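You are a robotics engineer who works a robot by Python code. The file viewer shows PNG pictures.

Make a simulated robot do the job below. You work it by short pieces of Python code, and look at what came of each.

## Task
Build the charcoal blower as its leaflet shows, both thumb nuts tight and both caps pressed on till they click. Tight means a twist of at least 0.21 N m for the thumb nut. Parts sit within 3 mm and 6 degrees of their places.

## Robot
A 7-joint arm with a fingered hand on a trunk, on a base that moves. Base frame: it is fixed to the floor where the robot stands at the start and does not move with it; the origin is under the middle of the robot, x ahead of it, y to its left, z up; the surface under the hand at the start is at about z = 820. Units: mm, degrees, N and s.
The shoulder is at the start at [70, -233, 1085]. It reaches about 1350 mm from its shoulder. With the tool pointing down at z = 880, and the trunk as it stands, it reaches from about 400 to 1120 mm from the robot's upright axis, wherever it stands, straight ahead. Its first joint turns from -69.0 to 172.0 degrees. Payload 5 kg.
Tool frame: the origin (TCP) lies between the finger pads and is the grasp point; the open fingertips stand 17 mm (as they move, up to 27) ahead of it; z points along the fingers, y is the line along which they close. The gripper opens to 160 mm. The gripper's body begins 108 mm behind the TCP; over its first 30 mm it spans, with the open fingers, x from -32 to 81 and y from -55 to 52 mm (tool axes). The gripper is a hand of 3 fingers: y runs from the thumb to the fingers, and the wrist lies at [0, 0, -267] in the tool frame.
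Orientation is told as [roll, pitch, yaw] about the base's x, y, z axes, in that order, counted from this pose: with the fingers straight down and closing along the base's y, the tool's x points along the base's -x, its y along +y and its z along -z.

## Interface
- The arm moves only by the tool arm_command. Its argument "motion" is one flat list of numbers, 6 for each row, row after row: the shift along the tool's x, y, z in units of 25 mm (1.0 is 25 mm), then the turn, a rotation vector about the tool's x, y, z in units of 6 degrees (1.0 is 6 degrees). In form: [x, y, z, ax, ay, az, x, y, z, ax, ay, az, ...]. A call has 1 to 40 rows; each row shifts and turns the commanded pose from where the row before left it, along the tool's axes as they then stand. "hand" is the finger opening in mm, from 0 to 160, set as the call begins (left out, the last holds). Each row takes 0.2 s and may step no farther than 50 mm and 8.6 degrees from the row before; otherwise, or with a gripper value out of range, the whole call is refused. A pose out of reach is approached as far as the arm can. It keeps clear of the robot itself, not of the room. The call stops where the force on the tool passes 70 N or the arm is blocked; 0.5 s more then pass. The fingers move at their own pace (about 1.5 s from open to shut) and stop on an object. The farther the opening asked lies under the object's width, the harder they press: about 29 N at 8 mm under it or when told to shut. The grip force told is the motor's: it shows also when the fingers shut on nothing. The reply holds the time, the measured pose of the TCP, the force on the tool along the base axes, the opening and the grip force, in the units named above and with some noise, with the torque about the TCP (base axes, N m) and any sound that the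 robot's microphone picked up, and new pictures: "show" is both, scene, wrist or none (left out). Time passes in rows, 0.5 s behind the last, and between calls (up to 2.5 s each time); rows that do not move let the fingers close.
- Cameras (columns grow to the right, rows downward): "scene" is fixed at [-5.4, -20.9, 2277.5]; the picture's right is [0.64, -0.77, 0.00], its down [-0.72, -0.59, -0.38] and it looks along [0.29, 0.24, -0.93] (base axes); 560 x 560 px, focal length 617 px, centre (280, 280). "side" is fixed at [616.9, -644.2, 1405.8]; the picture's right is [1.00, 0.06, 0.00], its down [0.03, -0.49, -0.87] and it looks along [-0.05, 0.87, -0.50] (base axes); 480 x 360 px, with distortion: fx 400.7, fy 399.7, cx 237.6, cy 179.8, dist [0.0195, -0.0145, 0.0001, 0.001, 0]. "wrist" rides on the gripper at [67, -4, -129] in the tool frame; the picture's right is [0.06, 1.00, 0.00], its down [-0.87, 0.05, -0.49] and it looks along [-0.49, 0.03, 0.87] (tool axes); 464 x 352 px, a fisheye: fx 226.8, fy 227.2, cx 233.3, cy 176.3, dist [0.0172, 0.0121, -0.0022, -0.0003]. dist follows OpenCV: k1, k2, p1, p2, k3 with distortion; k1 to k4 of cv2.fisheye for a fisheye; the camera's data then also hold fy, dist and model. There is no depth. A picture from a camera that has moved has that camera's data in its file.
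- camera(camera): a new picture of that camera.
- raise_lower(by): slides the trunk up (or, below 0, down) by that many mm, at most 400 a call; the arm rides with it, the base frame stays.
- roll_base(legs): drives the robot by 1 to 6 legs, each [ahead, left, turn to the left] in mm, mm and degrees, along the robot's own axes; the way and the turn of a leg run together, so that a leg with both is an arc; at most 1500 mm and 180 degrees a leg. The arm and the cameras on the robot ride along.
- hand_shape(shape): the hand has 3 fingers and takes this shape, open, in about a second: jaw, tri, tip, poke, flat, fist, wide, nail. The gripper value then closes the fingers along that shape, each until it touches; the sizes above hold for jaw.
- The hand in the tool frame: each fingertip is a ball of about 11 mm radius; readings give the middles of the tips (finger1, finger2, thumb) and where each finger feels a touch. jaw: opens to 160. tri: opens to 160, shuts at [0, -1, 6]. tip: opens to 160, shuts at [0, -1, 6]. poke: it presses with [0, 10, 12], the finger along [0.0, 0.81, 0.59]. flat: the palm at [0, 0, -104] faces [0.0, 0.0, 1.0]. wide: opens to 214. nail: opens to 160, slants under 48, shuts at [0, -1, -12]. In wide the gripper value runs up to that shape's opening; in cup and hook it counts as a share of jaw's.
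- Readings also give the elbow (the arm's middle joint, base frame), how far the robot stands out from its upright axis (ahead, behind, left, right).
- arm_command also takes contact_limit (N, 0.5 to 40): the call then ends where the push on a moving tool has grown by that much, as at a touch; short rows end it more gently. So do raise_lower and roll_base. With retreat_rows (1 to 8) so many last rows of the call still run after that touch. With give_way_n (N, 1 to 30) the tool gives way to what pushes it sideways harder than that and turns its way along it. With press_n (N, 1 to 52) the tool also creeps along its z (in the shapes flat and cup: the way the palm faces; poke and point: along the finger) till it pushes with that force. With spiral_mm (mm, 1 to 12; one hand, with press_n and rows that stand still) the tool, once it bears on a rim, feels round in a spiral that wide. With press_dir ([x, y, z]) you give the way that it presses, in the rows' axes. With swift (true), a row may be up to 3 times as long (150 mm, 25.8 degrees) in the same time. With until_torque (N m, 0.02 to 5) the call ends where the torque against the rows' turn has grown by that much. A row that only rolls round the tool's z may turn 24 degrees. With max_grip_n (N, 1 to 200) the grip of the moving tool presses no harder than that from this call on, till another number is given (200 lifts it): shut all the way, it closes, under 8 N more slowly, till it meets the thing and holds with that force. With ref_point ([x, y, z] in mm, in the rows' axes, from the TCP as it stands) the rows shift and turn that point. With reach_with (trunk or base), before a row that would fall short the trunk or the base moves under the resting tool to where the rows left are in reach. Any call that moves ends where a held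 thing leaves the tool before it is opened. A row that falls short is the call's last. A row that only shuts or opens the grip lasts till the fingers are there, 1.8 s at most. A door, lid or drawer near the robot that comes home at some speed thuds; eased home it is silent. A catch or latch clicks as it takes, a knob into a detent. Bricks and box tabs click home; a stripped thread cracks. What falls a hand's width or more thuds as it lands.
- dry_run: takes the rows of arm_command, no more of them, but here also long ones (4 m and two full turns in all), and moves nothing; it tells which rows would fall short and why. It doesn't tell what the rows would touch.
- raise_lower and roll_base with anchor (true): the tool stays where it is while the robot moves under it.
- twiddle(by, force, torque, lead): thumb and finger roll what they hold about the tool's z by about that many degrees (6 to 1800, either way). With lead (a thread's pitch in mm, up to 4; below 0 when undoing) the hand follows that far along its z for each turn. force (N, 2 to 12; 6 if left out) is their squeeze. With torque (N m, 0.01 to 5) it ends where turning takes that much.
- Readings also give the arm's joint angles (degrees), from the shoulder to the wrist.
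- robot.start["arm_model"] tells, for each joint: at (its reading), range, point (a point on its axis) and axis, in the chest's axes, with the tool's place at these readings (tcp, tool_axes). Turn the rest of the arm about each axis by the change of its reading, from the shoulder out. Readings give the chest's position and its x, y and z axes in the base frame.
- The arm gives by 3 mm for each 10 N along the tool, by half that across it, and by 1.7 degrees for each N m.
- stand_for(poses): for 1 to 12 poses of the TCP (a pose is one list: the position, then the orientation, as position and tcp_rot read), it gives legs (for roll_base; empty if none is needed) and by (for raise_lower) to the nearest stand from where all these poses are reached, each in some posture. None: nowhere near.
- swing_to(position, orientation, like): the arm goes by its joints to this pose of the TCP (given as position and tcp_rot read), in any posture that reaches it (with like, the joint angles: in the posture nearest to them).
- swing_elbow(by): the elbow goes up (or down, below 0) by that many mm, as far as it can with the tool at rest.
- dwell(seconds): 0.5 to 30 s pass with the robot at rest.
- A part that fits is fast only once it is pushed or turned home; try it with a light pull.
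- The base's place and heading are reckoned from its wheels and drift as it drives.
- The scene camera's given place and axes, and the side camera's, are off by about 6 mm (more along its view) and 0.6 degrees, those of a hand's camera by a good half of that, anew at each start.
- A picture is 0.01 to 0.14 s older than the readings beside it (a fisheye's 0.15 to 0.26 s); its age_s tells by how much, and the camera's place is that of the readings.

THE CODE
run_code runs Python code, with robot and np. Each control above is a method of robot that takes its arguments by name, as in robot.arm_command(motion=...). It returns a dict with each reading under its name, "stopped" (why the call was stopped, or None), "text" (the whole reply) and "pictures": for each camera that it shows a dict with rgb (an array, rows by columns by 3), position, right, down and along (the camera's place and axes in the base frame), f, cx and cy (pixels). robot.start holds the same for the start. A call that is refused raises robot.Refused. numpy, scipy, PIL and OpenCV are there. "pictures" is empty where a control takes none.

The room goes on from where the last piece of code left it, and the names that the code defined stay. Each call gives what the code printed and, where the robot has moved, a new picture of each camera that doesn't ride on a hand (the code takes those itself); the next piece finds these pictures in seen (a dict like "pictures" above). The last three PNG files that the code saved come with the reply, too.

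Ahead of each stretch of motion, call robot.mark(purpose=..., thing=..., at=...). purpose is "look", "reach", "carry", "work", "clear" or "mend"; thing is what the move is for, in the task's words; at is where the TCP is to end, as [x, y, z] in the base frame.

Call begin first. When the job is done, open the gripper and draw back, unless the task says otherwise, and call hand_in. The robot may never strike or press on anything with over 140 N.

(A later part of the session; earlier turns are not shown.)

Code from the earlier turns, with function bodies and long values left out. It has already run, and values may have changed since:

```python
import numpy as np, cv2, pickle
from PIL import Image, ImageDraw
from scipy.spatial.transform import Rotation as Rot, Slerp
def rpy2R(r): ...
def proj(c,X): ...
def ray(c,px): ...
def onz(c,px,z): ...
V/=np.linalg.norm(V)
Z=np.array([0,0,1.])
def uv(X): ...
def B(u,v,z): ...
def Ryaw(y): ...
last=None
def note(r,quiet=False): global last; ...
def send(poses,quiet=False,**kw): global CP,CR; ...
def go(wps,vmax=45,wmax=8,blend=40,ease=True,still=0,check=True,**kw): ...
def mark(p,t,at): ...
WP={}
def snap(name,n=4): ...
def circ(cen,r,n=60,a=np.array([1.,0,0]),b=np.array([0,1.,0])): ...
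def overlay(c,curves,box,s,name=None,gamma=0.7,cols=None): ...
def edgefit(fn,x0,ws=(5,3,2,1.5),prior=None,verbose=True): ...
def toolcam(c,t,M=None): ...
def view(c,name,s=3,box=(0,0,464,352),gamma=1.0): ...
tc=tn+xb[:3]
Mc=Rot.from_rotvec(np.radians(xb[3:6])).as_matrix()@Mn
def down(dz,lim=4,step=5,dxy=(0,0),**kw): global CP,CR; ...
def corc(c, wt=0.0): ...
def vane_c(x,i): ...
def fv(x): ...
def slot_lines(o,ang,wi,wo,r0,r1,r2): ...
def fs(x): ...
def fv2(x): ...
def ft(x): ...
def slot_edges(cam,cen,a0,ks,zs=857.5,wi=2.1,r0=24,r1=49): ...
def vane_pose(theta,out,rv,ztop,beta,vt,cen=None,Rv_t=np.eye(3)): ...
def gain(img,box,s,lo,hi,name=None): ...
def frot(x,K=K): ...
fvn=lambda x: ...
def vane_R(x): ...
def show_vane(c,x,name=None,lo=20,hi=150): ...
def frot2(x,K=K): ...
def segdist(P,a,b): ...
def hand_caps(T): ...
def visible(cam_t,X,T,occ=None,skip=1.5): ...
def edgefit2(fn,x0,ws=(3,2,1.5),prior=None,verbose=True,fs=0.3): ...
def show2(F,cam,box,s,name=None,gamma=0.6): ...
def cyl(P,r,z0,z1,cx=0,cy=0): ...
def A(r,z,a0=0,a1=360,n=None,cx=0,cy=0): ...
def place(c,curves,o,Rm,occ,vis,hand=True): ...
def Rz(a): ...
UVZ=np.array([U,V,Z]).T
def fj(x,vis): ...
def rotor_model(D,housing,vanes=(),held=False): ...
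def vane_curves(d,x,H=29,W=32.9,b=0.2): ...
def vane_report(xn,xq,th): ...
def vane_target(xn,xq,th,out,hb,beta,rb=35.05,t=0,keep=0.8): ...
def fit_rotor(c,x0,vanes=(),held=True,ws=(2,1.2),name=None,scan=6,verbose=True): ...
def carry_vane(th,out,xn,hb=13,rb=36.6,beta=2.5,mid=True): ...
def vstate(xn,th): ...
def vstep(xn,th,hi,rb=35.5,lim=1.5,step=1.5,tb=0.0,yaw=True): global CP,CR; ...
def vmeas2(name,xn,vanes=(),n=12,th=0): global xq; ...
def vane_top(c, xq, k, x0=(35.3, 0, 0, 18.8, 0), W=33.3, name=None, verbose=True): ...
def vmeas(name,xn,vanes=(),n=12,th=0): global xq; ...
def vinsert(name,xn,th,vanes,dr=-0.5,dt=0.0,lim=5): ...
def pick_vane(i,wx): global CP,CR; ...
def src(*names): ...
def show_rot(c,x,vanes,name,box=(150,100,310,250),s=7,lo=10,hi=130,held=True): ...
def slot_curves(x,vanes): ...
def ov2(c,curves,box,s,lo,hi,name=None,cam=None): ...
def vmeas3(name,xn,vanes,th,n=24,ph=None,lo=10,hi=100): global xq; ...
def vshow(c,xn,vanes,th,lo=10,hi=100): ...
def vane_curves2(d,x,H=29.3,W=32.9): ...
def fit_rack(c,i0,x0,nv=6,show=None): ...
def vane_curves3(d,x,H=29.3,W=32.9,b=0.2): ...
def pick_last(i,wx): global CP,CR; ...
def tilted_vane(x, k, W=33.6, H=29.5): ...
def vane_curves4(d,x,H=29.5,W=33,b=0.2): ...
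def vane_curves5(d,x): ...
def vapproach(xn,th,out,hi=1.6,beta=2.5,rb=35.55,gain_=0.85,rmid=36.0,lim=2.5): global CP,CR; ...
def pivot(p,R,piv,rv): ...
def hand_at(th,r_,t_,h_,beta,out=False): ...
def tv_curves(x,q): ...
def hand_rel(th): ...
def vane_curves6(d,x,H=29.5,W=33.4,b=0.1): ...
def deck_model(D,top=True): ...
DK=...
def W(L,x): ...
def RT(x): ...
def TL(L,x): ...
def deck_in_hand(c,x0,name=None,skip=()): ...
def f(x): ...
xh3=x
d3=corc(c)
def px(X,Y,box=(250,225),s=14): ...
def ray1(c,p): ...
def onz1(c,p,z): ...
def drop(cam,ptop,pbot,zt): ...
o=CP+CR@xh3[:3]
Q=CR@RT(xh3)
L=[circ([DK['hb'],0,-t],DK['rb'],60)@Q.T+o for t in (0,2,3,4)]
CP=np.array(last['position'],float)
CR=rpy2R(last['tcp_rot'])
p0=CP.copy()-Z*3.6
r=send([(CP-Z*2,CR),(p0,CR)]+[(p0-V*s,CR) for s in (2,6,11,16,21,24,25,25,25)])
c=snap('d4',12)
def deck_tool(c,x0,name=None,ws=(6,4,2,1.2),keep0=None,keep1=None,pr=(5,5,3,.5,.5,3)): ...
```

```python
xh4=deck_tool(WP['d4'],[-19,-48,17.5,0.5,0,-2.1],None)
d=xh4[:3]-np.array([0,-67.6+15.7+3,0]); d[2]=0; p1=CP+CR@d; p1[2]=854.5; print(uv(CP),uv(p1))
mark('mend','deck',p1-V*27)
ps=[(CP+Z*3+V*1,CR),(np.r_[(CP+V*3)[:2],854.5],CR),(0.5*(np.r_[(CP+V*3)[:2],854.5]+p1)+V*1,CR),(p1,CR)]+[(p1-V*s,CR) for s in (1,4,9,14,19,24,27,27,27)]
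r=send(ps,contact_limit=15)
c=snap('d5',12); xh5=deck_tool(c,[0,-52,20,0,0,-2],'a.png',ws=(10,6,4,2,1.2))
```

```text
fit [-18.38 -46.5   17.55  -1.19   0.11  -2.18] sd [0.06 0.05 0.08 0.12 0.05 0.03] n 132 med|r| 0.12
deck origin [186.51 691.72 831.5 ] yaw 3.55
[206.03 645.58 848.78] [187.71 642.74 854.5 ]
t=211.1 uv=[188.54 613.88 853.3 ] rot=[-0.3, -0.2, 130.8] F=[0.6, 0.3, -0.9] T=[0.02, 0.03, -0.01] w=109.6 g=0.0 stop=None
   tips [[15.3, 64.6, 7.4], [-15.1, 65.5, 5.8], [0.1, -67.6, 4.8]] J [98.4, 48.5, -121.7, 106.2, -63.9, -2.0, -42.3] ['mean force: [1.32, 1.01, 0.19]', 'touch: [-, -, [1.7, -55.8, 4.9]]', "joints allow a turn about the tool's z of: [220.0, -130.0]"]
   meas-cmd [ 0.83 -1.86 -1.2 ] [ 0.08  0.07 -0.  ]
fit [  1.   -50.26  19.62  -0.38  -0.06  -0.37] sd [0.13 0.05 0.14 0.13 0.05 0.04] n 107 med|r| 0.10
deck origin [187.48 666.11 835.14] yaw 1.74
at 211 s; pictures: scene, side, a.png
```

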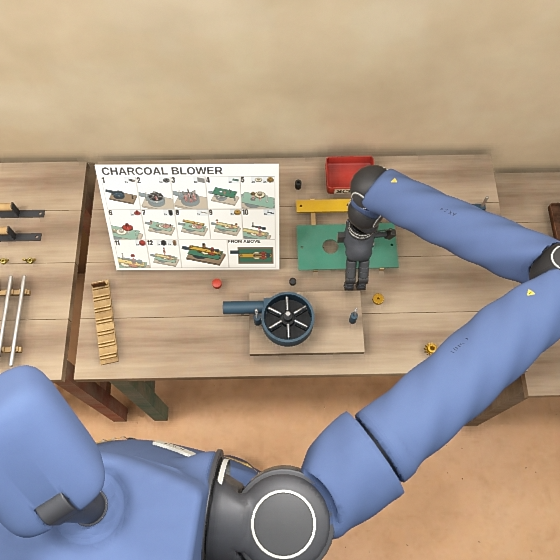

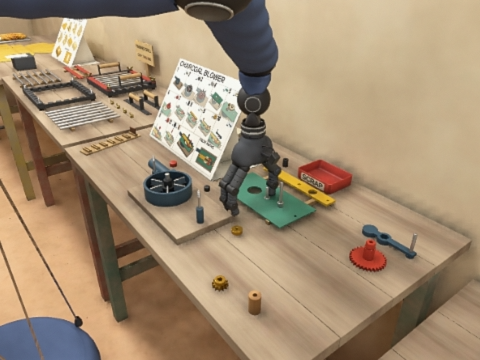

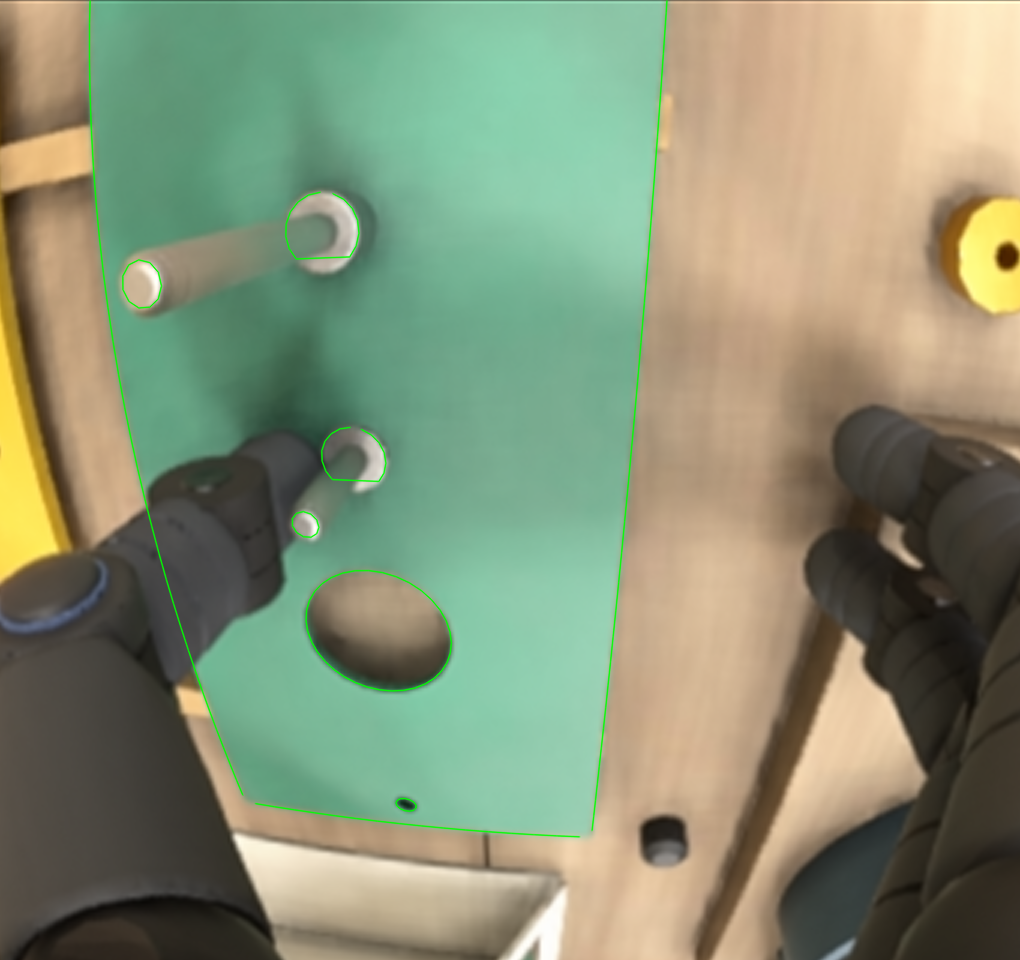

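```python
xd=np.array([187.5,666.1,835.1,1.74]); Qd=UVZ@Rz(xd[3]); pg=B(*xd[:3])+Qd@np.array([16.5,0.3,0]); Rg=Ryaw(129.43+xd[3])
mark('mend','deck',np.r_[pg[:2],838])
pa=np.r_[pg[:2],862]; pb=np.r_[pg[:2],846]
r=go([(0.5*(CP+pa)+Z*8,Rg),(pa+Z*2,Rg),(pb,Rg)],vmax=14,blend=8,hand=139)
r=down(12,lim=5,step=2.5)
r=send([(CP,CR)]*2)
c=snap('d6',12); xh6=deck_tool(c,[-16.5,0,3,0,0,0],'a.png',ws=(6,4,2,1.2))
```

```text
t=213.1 uv=[202.71 666.06 845.6 ] rot=[0.0, 0.0, 131.0] F=[0.2, -0.6, 0.0] T=[-0.02, 0.01, 0.0] w=139.5 g=0.1 stop=None
   tips [[15.4, 80.0, 5.9], [-15.3, 80.2, 5.8], [0.2, -82.2, 4.6]] J [96.9, 45.7, -120.8, 97.9, -63.8, 0.9, -47.1] ["joints allow a turn about the tool's z of: [220.0, -130.0]"]
   meas-cmd [-1.28 -0.84 -0.4 ] [ 0.    0.   -0.17]
t=214.9 uv=[204.76 666.83 837.4 ] rot=[0.0, 0.0, 131.0] F=[-0.2, -0.5, 1.3] T=[-0.02, 0.01, 0.02] w=139.5 g=0.2 stop=stopped in row 5: the force on the tool changed by as much as was asked; the commanded pose now lies on the row's line, as far along as the tool got
   tips [[15.4, 80.0, 5.9], [-15.3, 80.2, 5.8], [0.2, -82.2, 4.6]] J [97.3, 45.2, -122.2, 97.6, -62.6, 1.2, -47.0] ["joints allow a turn about the tool's z of: [220.0, -130.0]", "stopped in row 5: the force on the tool changed by as much as was asked; the commanded pose now lies on the row's line, as far along as the tool got"]
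   meas-cmd [ 0.78 -0.07  3.4 ] [ 0.    0.   -0.17]
t=215.3 uv=[204.7  666.75 837.3 ] rot=[0.1, 0.0, 130.9] F=[-0.2, 0.7, 0.9] T=[-0.07, 0.06, 0.0] w=139.5 g=0.1 stop=None
   tips [[15.4, 80.0, 5.9], [-15.3, 80.2, 5.8], [0.2, -82.2, 4.6]] J [97.3, 45.2, -122.2, 97.6, -62.6, 1.3, -47.0] ['mean force: [0.04, 0.41, 0.49]', 'touch: [-, [-15.1, 87.0, 17.1], -]', "joints allow a turn about the tool's z of: [220.0, -130.0]"]
   meas-cmd [ 0.72 -0.15 -0.01] [-0.07  0.08 -0.27]
fit [-17.12  -0.31   2.42  -0.34  -0.13  -0.11] sd [0.07 0.05 0.06 0.1  0.04 0.02] n 120 med|r| 0.10
deck origin [186.86 666.69 834.89] yaw 1.84
at 215 s; pictures: scene, side, a.png
```

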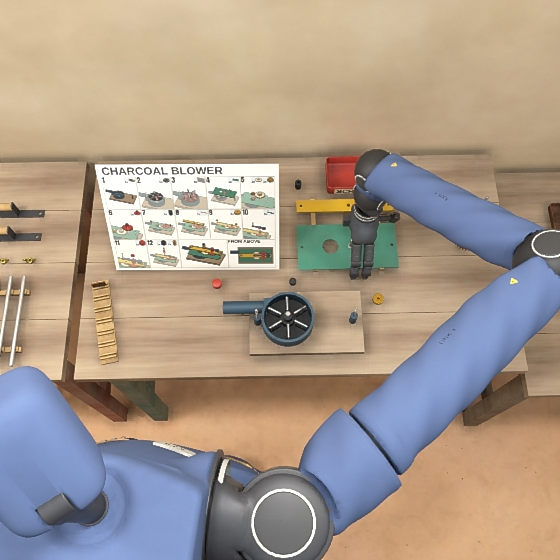

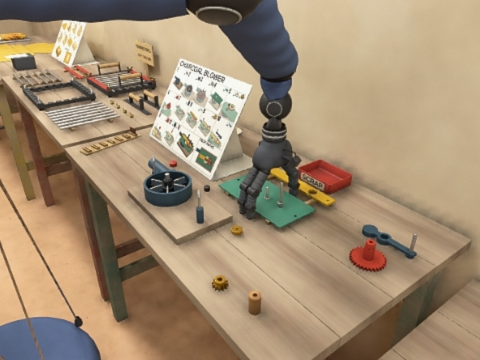

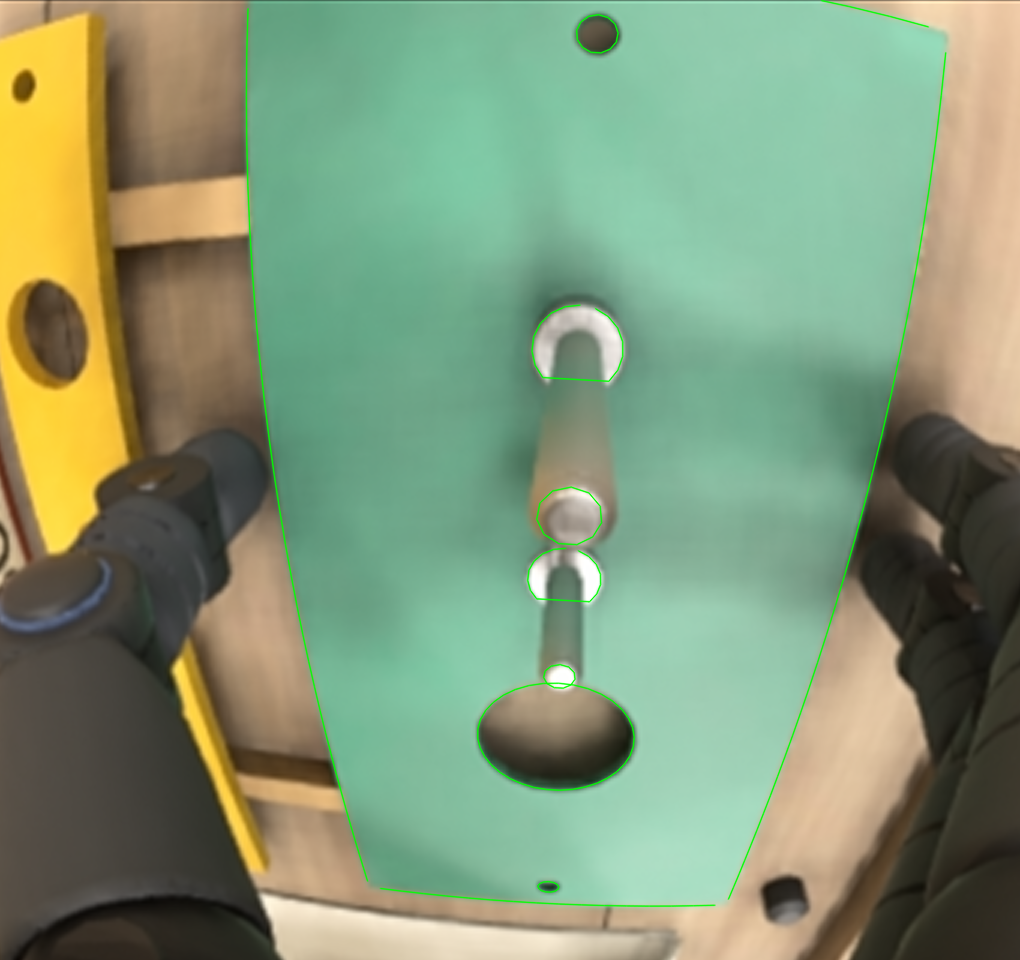

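```python
r=send([(CP-Z*1.0,CR)]*4,hand=115,max_grip_n=16)
c=snap('d7',12); xh7=deck_tool(c,xh6,None,ws=(4,2,1.2),pr=(3,3,3,2,2,2))
```

```text
t=216.5 uv=[204.86 666.63 837.8 ] rot=[0.2, 0.0, 131.1] F=[-0.2, -0.8, 3.5] T=[-0.12, 0.14, 0.01] w=123.7 g=16.9 stop=None
   tips [[15.4, 71.7, 5.7], [-14.9, 72.4, 6.9], [-0.1, -72.8, 5.0]] J [97.3, 45.1, -122.1, 97.4, -62.8, 1.5, -47.1] ['mean force: [1.02, -0.42, 5.47]', 'touch: [[15.7, 67.8, 8.0], [-15.1, 67.7, 9.4], [0.2, -64.9, 3.7]]', "joints allow a turn about the tool's z of: [220.0, -130.0]"]
   meas-cmd [ 0.87 -0.27  1.49] [-0.13  0.15 -0.07]
fit [-17.12   1.11   3.42  -0.01  -0.12   0.13] sd [0.08 0.05 0.06 0.1  0.04 0.03] n 121 med|r| 0.10
deck origin [186.91 665.27 832.89] yaw 1.61
at 217 s; pictures: scene, side
```

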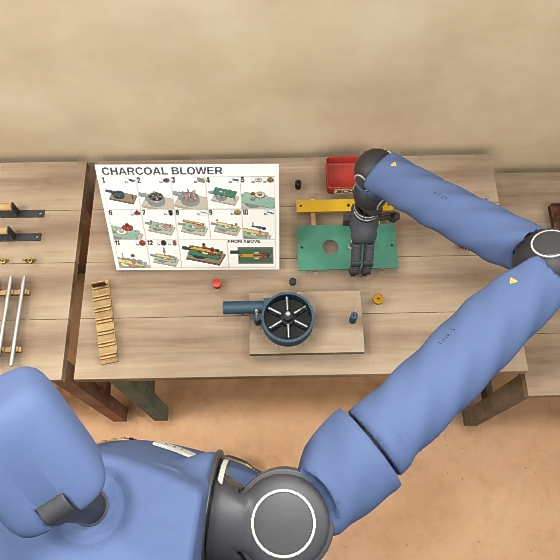

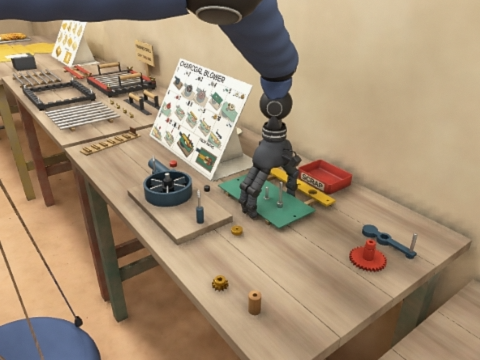

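```python
mark('carry','deck',B(92,458,886))
p0=CP.copy()
r=send([(p0+Z*h,CR) for h in (1.5,3.5,6,8,9,9,9)])
c=snap('d8',12); xh8=deck_tool(c,xh7,'a.png',ws=(6,4,2,1.2),pr=(3,3,3,2,2,2))
```

```text
t=218.0 uv=[204.62 666.82 843.8 ] rot=[-0.1, 0.1, 131.0] F=[-0.2, -0.3, -2.4] T=[-0.03, 0.03, -0.02] w=123.1 g=15.7 stop=None
   tips [[15.4, 71.7, 5.7], [-14.9, 72.4, 6.9], [-0.1, -72.8, 5.0]] J [97.7, 45.4, -121.9, 98.0, -63.2, 1.3, -46.8] ['mean force: [-0.27, 0.08, -3.71]', 'touch: [[14.6, 65.2, 5.0], [-15.3, 64.6, 6.3], [0.8, -63.4, 4.0]]', "joints allow a turn about the tool's z of: [220.0, -130.0]"]
   meas-cmd [ 0.64 -0.08 -1.51] [-0.01 -0.14 -0.17]
fit [-17.29   0.9    3.92  -0.35   2.5    0.14] sd [0.07 0.05 0.06 0.11 0.04 0.02] n 123 med|r| 0.10
deck origin [186.73 665.48 841.4 ] yaw 1.60
at 218 s; pictures: scene, side, a.png
```

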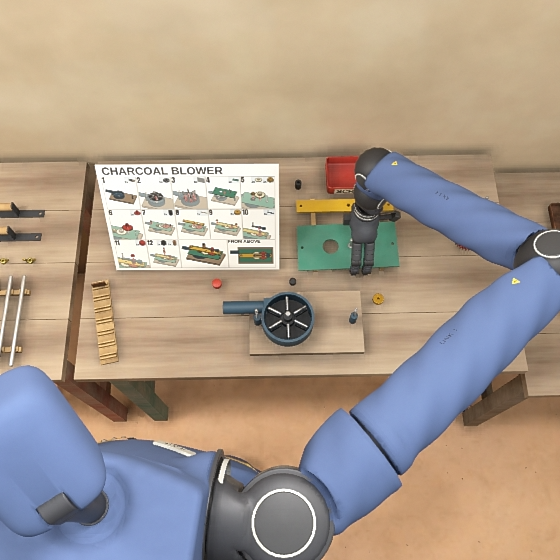

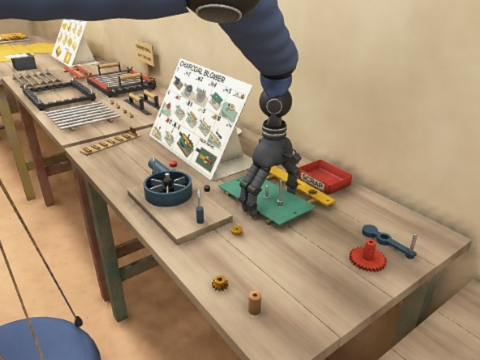

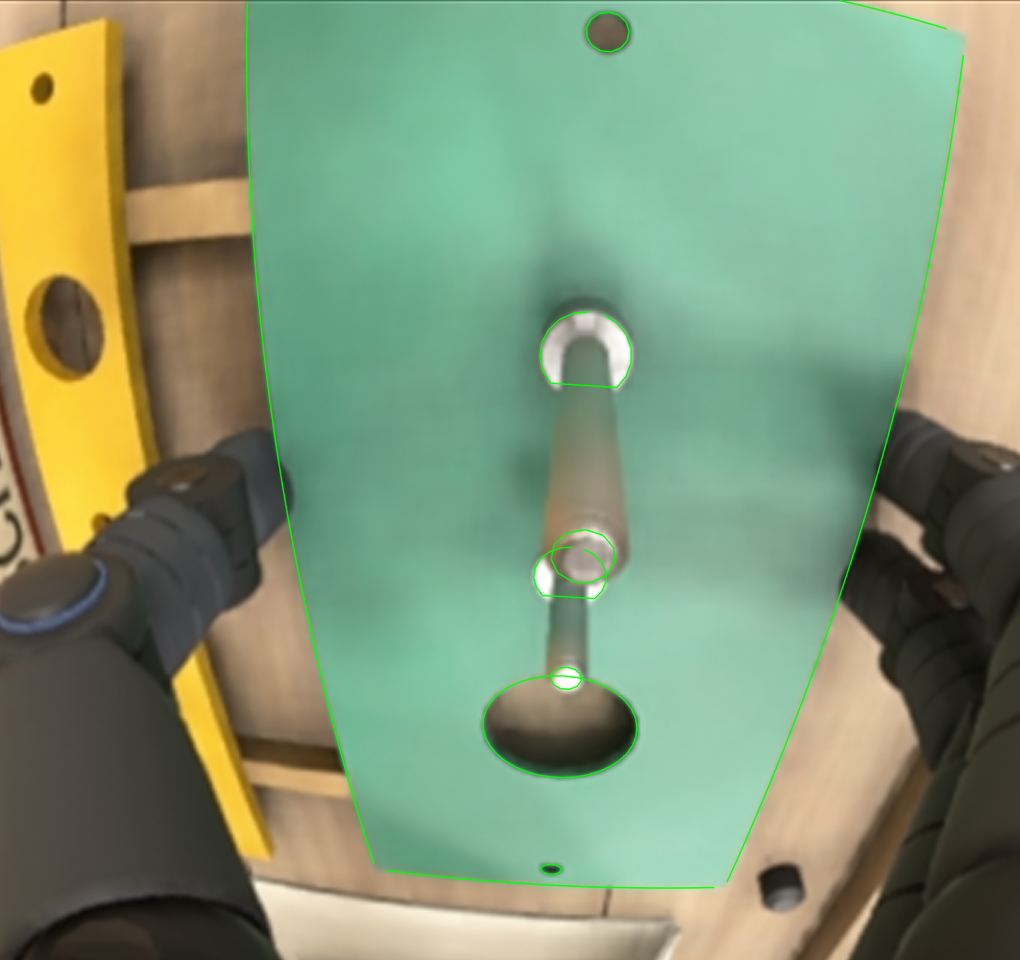

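```python
p0=CP.copy()
r=send([(p0+Z*h,CR) for h in (2,6,10,12,12,12)])
c=snap('d9',12); xh9=deck_tool(c,xh8+[0,0,0,0,0.5,0],'a.png',ws=(6,4,2,1.2),pr=(3,3,3,2,4,2))
```

```text
t=219.3 uv=[205.78 665.86 856.2 ] rot=[-0.1, 0.1, 131.0] F=[0.3, 0.2, -3.9] T=[-0.06, -0.03, 0.0] w=122.9 g=15.6 stop=None
   tips [[15.4, 71.7, 5.7], [-14.9, 72.4, 6.9], [-0.1, -72.8, 5.0]] J [98.6, 45.8, -121.5, 98.7, -64.1, 1.6, -46.6] ['mean force: [0.1, -0.06, -3.37]', 'touch: [[14.5, 63.9, 3.4], [-14.3, 64.1, 6.0], [-0.3, -63.9, 4.6]]', "joints allow a turn about the tool's z of: [220.0, -130.0]"]
   meas-cmd [ 1.8  -1.04 -1.11] [-0.01 -0.14 -0.17]
fit [-17.21   0.78   5.27  -0.31   7.02   0.23] sd [0.09 0.06 0.07 0.11 0.04 0.03] n 120 med|r| 0.11
deck origin [186.81 665.6  852.04] yaw 1.53
at 219 s; pictures: scene, side, a.png
```

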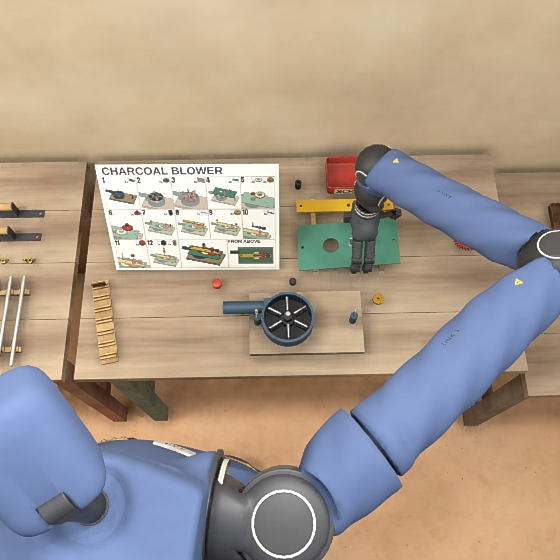

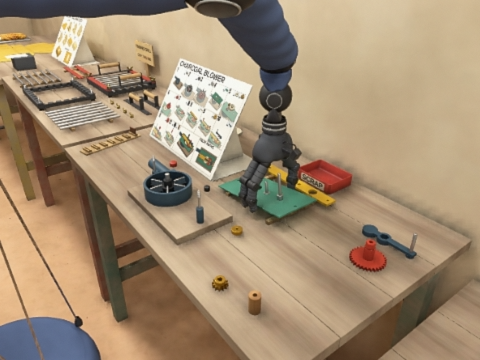

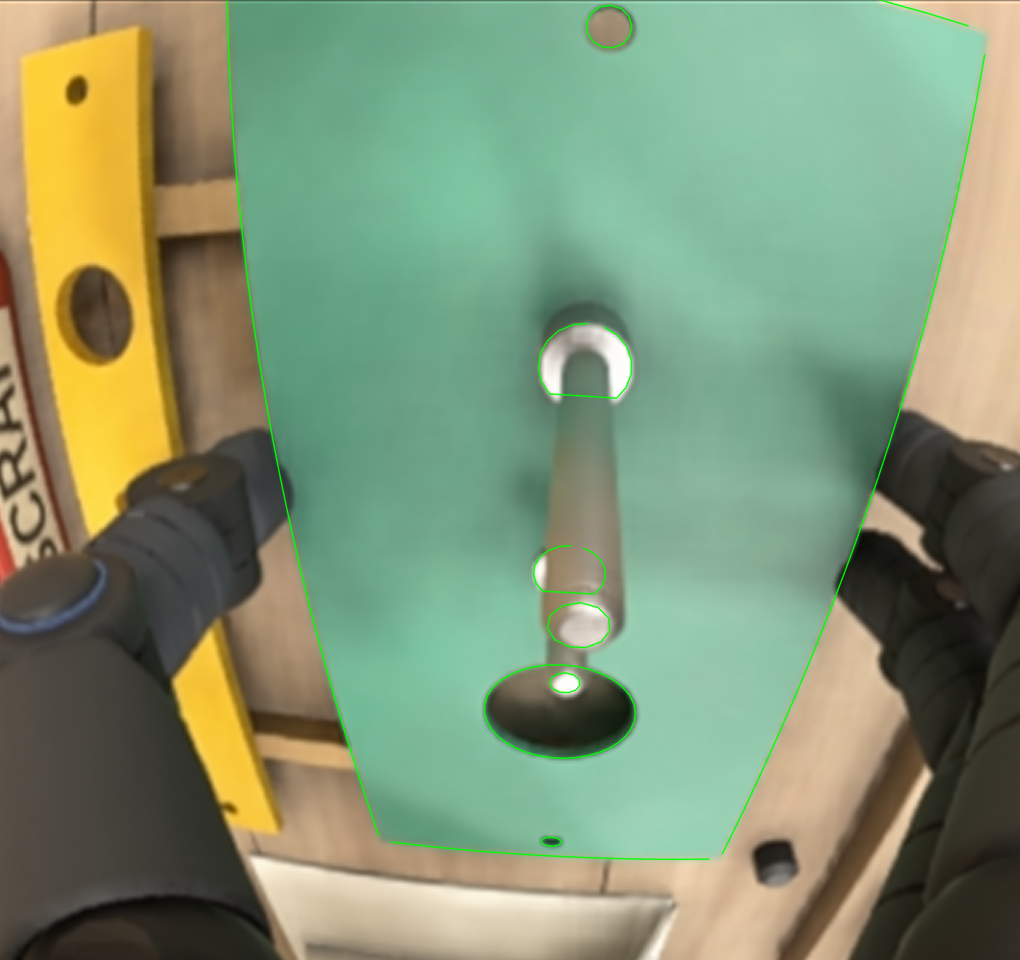

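```python
r=note(robot.dwell(seconds=1.2))
c=snap('d10',12); xh10=deck_tool(c,xh9+[0,0,0,0,0.5,0],None,ws=(6,4,2,1.2),pr=(3,3,3,2,4,2))
Image.fromarray(np.hstack([gain(WP[k]['rgb'],(310,120,400,230),5,0,160) for k in ('d6','d8','d10')])).save('a.png')
```

```text
t=220.5 uv=[205.86 665.8  856.1 ] rot=[-0.1, 0.2, 131.0] F=[-0.7, 0.7, -3.4] T=[-0.05, -0.06, 0.01] w=122.9 g=16.0 stop=None
   tips [[15.4, 71.7, 5.7], [-14.9, 72.4, 6.9], [-0.1, -72.8, 5.0]] J [98.6, 45.8, -121.5, 98.7, -64.1, 1.6, -46.6] ['mean force: [-0.03, 0.08, -3.91]', 'touch: [[15.2, 63.9, 4.2], [-15.2, 64.1, 7.3], [0.2, -64.2, 3.7]]']
fit [-17.82   0.83   5.77  -0.24   7.55   0.27] sd [0.08 0.06 0.07 0.11 0.03 0.03] n 116 med|r| 0.10
deck origin [186.19 665.53 851.54] yaw 1.48
at 221 s; pictures: scene, side, a.png
```

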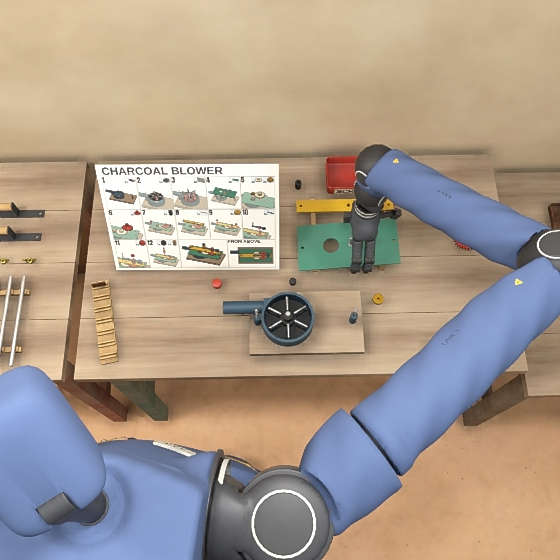

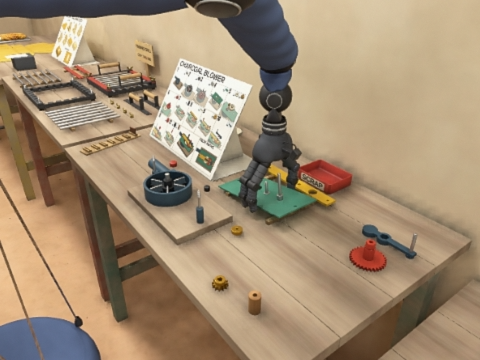

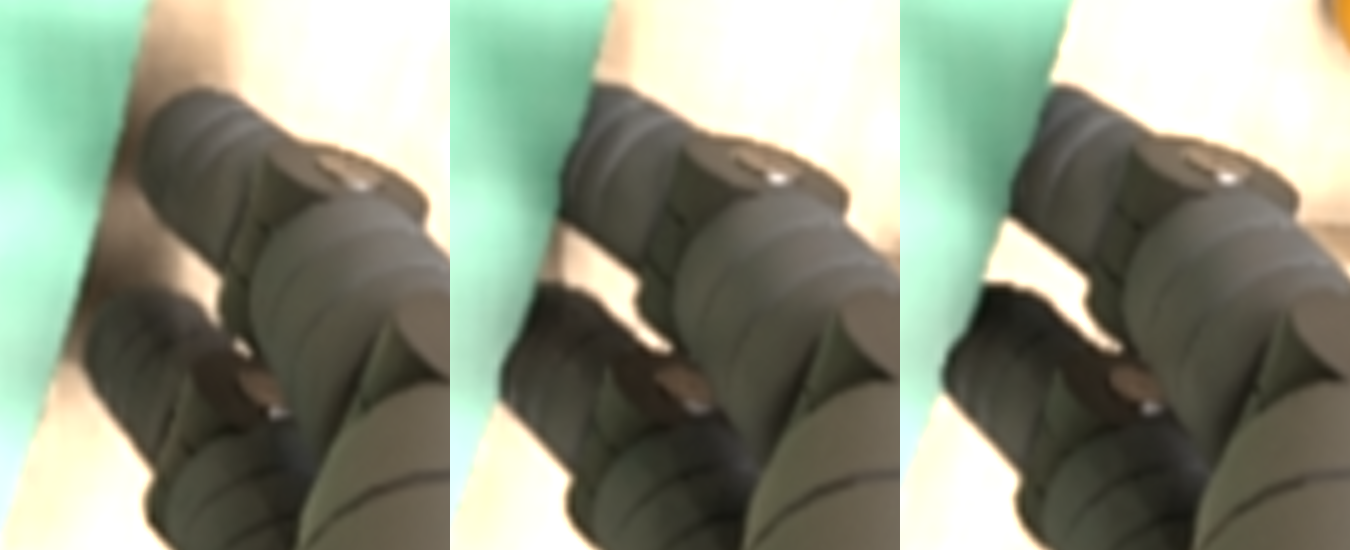

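```python
mark('mend','deck',np.r_[CP[:2],837])
p0=CP.copy(); pz=np.r_[p0[:2],837.8]
r=send([(p0-Z*3,CR),(p0-Z*8,CR),(p0-Z*13,CR),(p0-Z*17,CR),(pz,CR)],quiet=True)
ex=CR[:,0]
R2=Rot.from_rotvec(np.radians(0.6)*ex).as_matrix()@CR
print('thumb drop',(R2-CR)@np.array([0,-75,5]))
if ((R2-CR)@np.array([0,-75,5]))[2]>0: R2=Rot.from_rotvec(-np.radians(0.6)*ex).as_matrix()@CR
r=send([(pz+Z*0.5,CR),(pz+Z*0.8-ex*1.5,R2),(pz+Z*0.5-ex*4,R2),(pz-Z*1.0-ex*4.5,R2),(pz-Z*3.0-ex*4.5,R2)],hand=132)
c=snap('d11',8); x=deck_tool(c,[-13,0.8,2.5,0.5,0,0],'a.png',ws=(6,4,2,1.2),pr=(3,3,3,2,2,2))
```

```text
thumb drop [0.04 0.03 0.79]
t=223.6 uv=[200.9  667.16 837.3 ] rot=[0.3, -0.1, 130.9] F=[-1.6, -1.2, 7.1] T=[0.24, -0.24, -0.06] w=132.4 g=0.1 stop=None
   tips [[14.7, 75.8, 6.9], [-14.7, 76.9, 7.0], [0.3, -78.1, 5.0]] J [96.7, 44.9, -121.4, 97.4, -63.3, 1.3, -46.7] ['touch: [[16.3, 82.5, 16.7], [-15.0, 82.9, 17.7], [-0.1, -86.3, 15.5]]', "joints allow a turn about the tool's z of: [220.0, -130.0]"]
   meas-cmd [1.41 0.4  2.5 ] [ 0.27 -0.16 -0.27]
fit [-13.13   0.34   2.42   0.11  -0.07  -0.05] sd [0.09 0.06 0.06 0.11 0.04 0.03] n 116 med|r| 0.10
deck origin [186.38 666.   832.39] yaw 1.79
at 224 s; pictures: scene, side, a.png
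```

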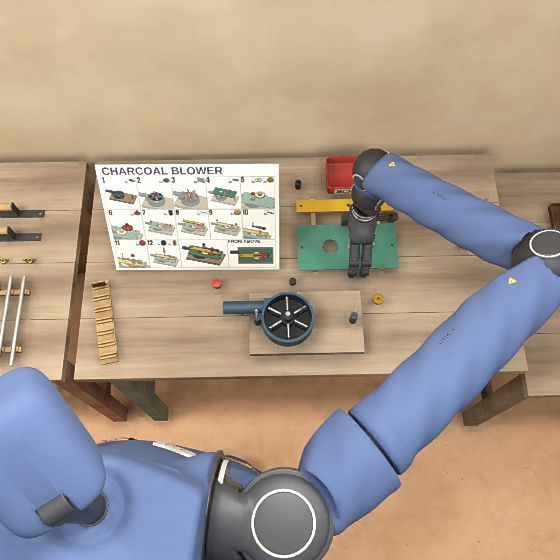

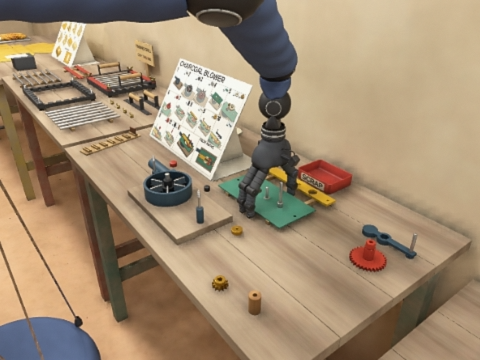

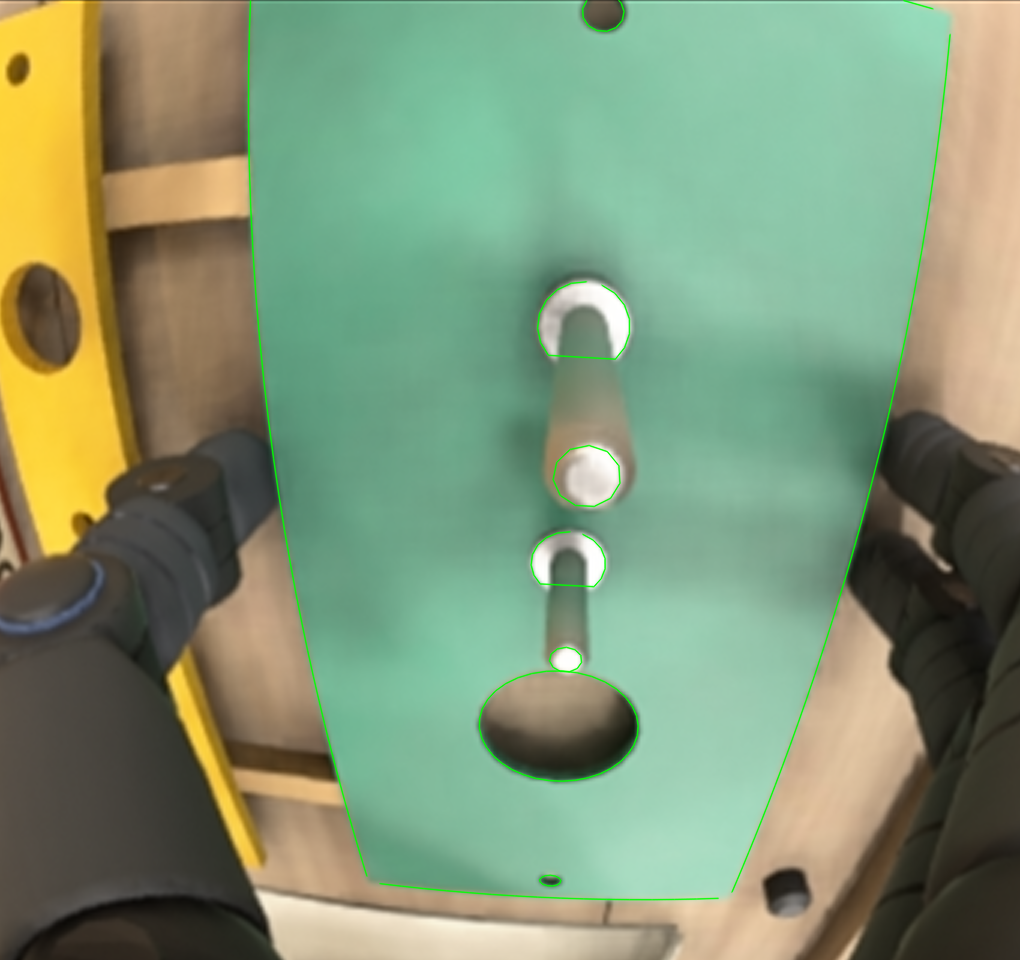

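```python
r=send([(CP,CR)]*3,hand=112,max_grip_n=28)
c=snap('d12',8); x=deck_tool(c,x,None,ws=(4,2,1.2),pr=(3,3,3,2,2,2))
mark('carry','deck',B(88,458,886))
p0=CP.copy()
r=send([(p0+Z*h,CR) for h in (2,5,9,14,19,22,23,23,23)])
c=snap('d13',12); xh=deck_tool(c,x+[0,0,0.5,0,1.5,0],'a.png',ws=(8,6,4,2,1.2),pr=(3,3,3,2,4,2))
```

```text
t=224.7 uv=[199.42 665.53 836.8 ] rot=[0.5, -0.2, 131.0] F=[-0.9, -0.9, 10.0] T=[0.05, -0.12, -0.02] w=123.2 g=27.4 stop=None
   tips [[14.5, 71.6, 7.2], [-15.9, 71.4, 7.3], [1.0, -72.4, 4.6]] J [96.8, 44.9, -121.4, 97.2, -63.3, 1.5, -46.9] ['mean force: [0.16, -0.63, 9.4]', 'touch: [[14.6, 66.7, 7.8], [-15.6, 67.0, 8.6], [-0.4, -66.7, 6.0]]', "joints allow a turn about the tool's z of: [220.0, -130.0]"]
   meas-cmd [-0.06 -1.24  2.  ] [ 0.22  0.06 -0.17]
fit [-12.87   1.31   3.37   0.05  -0.     0.01] sd [0.08 0.05 0.06 0.11 0.04 0.03] n 116 med|r| 0.10
deck origin [186.67 665.03 831.44] yaw 1.73
t=226.5 uv=[198.82 665.11 856.6 ] rot=[0.7, 0.0, 131.1] F=[0.3, 0.2, -3.7] T=[-0.03, -0.03, 0.0] w=122.3 g=27.7 stop=None
   tips [[15.4, 70.5, 6.8], [-15.3, 71.3, 6.8], [-0.1, -73.1, 4.9]] J [98.4, 45.1, -121.5, 98.3, -64.5, 2.4, -46.3] ['mean force: [-0.23, -0.31, -4.12]', 'touch: [[15.3, 64.2, 4.9], [-15.3, 63.6, 5.7], [0.1, -63.7, 3.8]]', "joints allow a turn about the tool's z of: [220.0, -130.0]"]
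   meas-cmd [-0.66 -1.65 -1.2 ] [-0.07  0.08 -0.07]
fit [-13.35   0.81   3.89  -0.48   3.45   0.04] sd [0.08 0.06 0.07 0.11 0.04 0.03] n 111 med|r| 0.10
deck origin [186.17 665.51 853.92] yaw 1.74
at 227 s; pictures: scene, side, a.png
```

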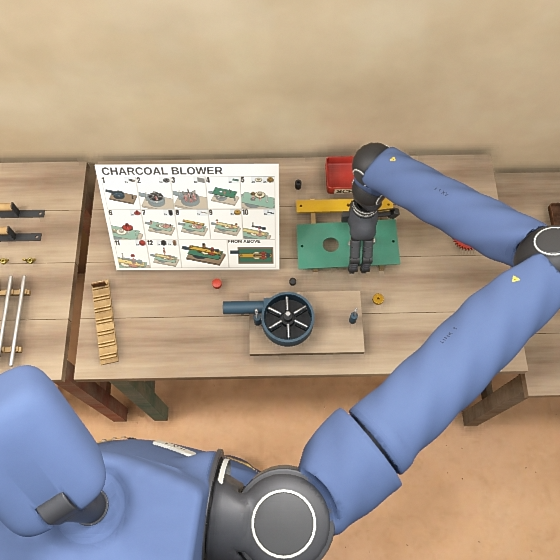

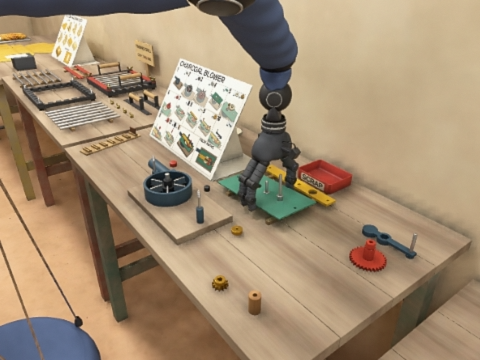

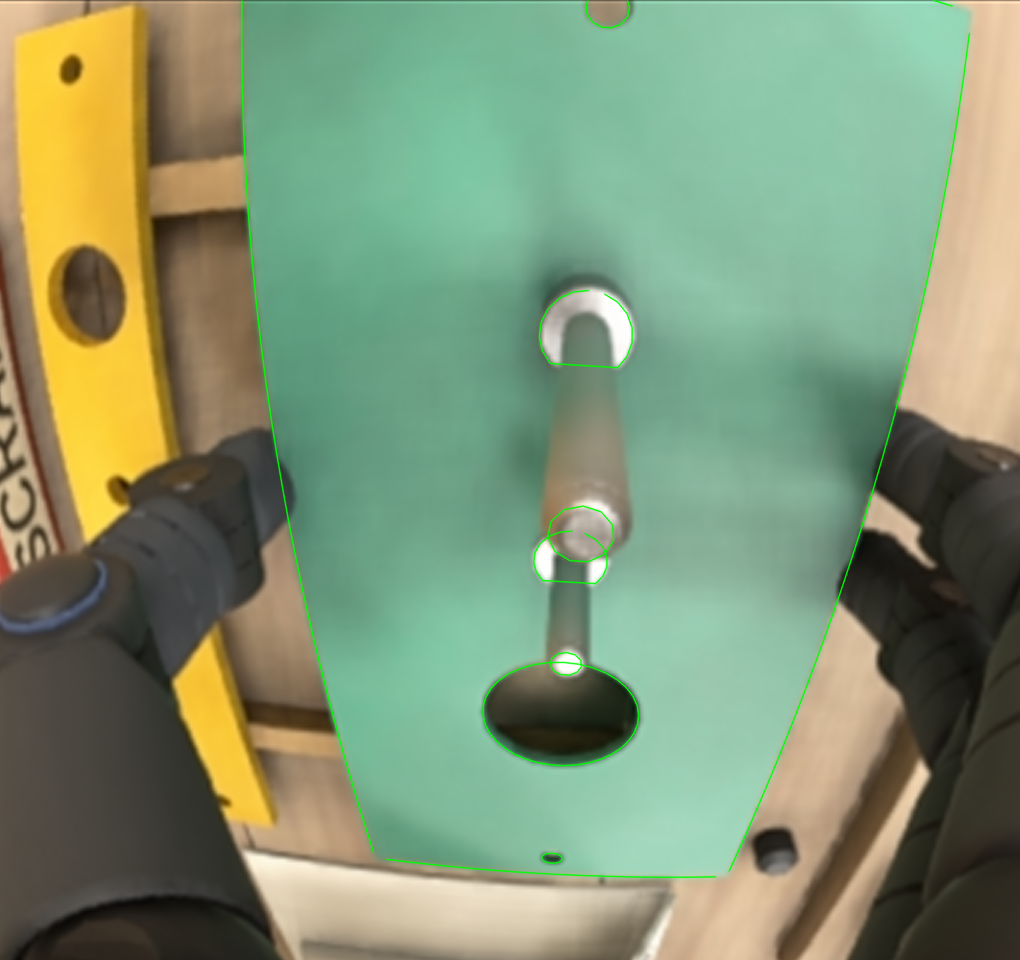

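```python
r=note(robot.dwell(seconds=1.0))
c=snap('d14',12); xh=deck_tool(c,xh+[0,0,0,0,0.5,0],None,ws=(6,4,2,1.2),pr=(3,3,3,2,4,2))
```

```text
t=227.5 uv=[198.73 665.32 856.6 ] rot=[0.7, 0.0, 131.1] F=[0.2, 0.3, -3.9] T=[-0.05, -0.03, -0.01] w=122.3 g=28.0 stop=None
   tips [[15.4, 70.5, 6.8], [-15.3, 71.3, 6.8], [-0.1, -73.1, 4.9]] J [98.4, 45.1, -121.5, 98.2, -64.5, 2.4, -46.3] ['mean force: [-0.43, 0.0, -3.68]', 'touch: [[14.5, 64.8, 4.6], [-15.2, 63.8, 6.3], [-0.4, -64.4, 3.5]]']
fit [-13.31   0.81   3.89  -0.49   3.5    0.04] sd [0.09 0.06 0.07 0.11 0.04 0.03] n 111 med|r| 0.10
deck origin [186.21 665.51 853.91] yaw 1.75
at 228 s; pictures: scene, side
```

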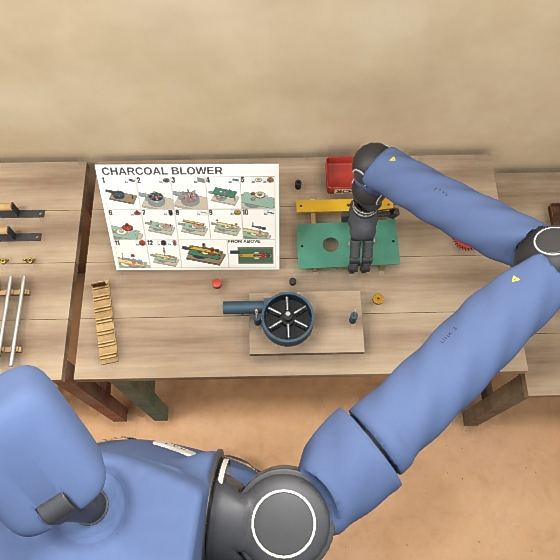

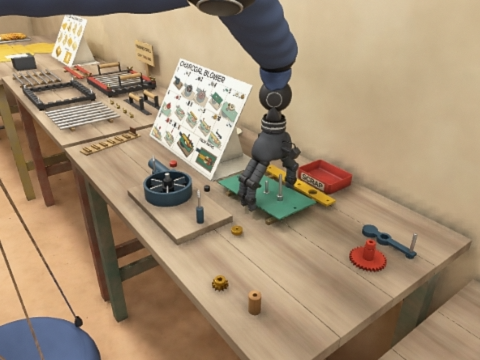

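```python
def deck_pose(o,yaw,pitch=0.0,roll=0.0,x=None):
    # pitch>0: left end high
    x=xh if x is None else x
    Q=UVZ@Rz(yaw)@Rot.from_euler('y',pitch,degrees=True).as_matrix()@Rot.from_euler('x',roll,degrees=True).as_matrix()
    R=Q@RT(x).T; return B(*o)-R@x[:3],R
w1=deck_pose((186,660,925),1.5,-1.5); w2=deck_pose((175,590,950),1.2,0); w3=deck_pose((76,548,948),1.1,0.4)
r=go([w1,w2,w3],vmax=26,wmax=3,blend=35,still=3)
c=snap('d15',16); xh=deck_tool(c,xh,None,ws=(6,4,2,1.2),pr=(3,3,3,2,4,2)); view(c,'a.png',3)
```

```text
t=230.6 uv=[ 89.12 547.78 949.2 ] rot=[-0.6, -3.7, 130.8] F=[-0.6, 0.0, -4.8] T=[-0.04, -0.02, 0.01] w=122.4 g=27.9 stop=None
   tips [[15.4, 70.5, 6.8], [-15.3, 71.3, 6.8], [-0.1, -73.1, 4.9]] J [104.6, 48.7, -117.0, 121.7, -68.1, 0.8, -27.3] ['mean force: [-0.15, 0.2, -4.03]', 'touch: [[15.2, 63.8, 3.8], [-15.5, 63.9, 7.0], [0.4, -64.0, 3.5]]', "joints allow a turn about the tool's z of: [200.0, -150.0]"]
   meas-cmd [-0.4  -1.27 -1.79] [-0.08 -0.22  0.2 ]
fit [-13.36   0.82   4.43  -0.45   5.39   0.08] sd [0.11 0.08 0.07 0.15 0.04 0.03] n 115 med|r| 0.11
deck origin [ 75.91 547.99 947.47] yaw 1.05
at 231 s; pictures: scene, side, a.png
```

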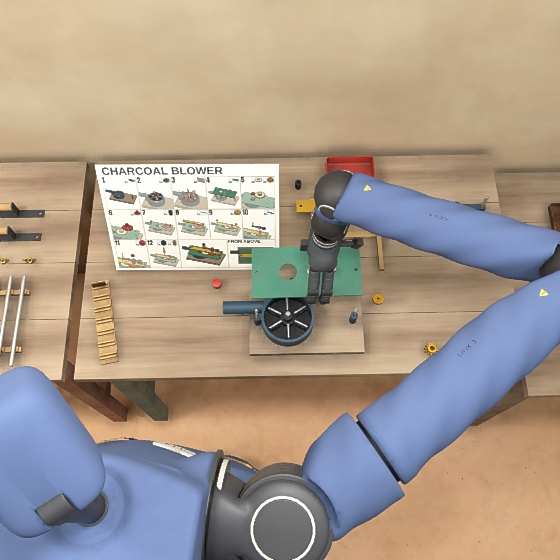

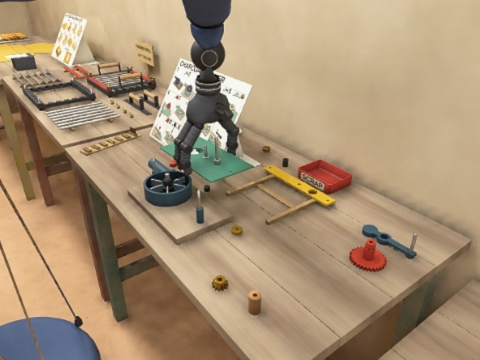

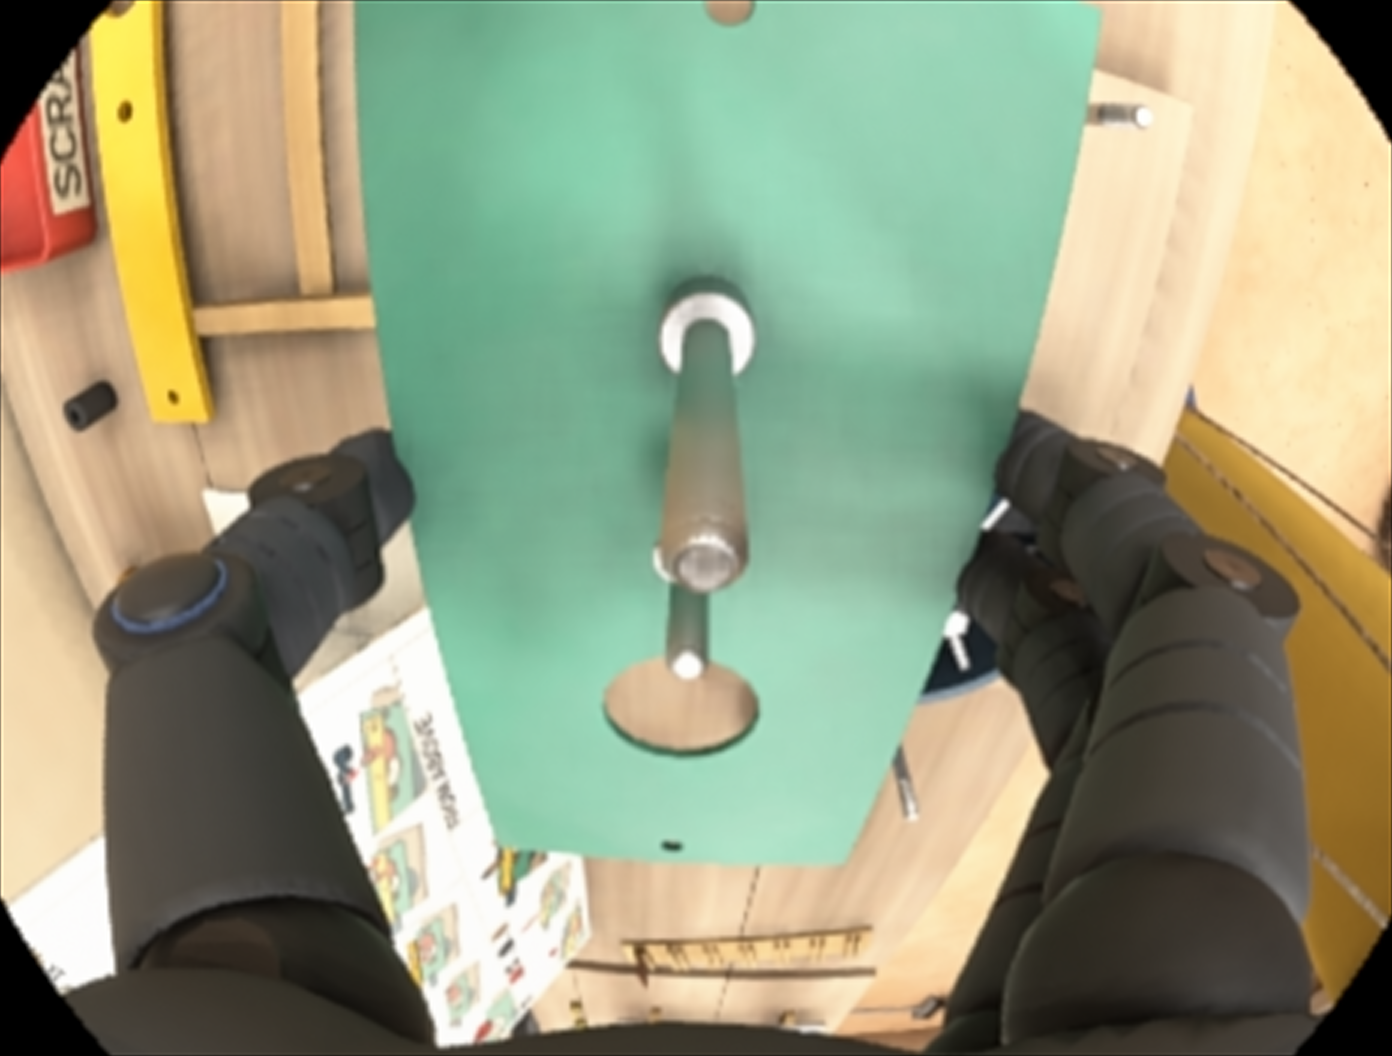

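```python
d=corc(c)
b1=(368,28,392,52); b2=(292,255,316,279); b3=(308,197,332,221)
def P2(X,Y,box,s): return np.array([box[0]+(X+.5)/s-.5,box[1]+(Y+.5)/s-.5])
PL=B(-51.2,455.4,926); PR=B(182.8,459.9,926.7); HX=B(23.5,457,901.5)
def postc(P,r=2.3): return [circ(P,r,20),circ(P-Z*1.2,3,20)]
ims=[overlay(d,postc(PR),b1,18,None,1.0),overlay(d,postc(PL),b2,18,None,1.0),overlay(d,[circ(HX,5.6,20)],b3,18,None,1.0)]
raw=[gain(c['rgb'],b,18,120,255) for b in (b1,b2,b3)]
Image.fromarray(np.vstack([np.hstack(ims),np.hstack(raw)])).save('a.png')
```

```text
at 231 s; pictures: a.png
```

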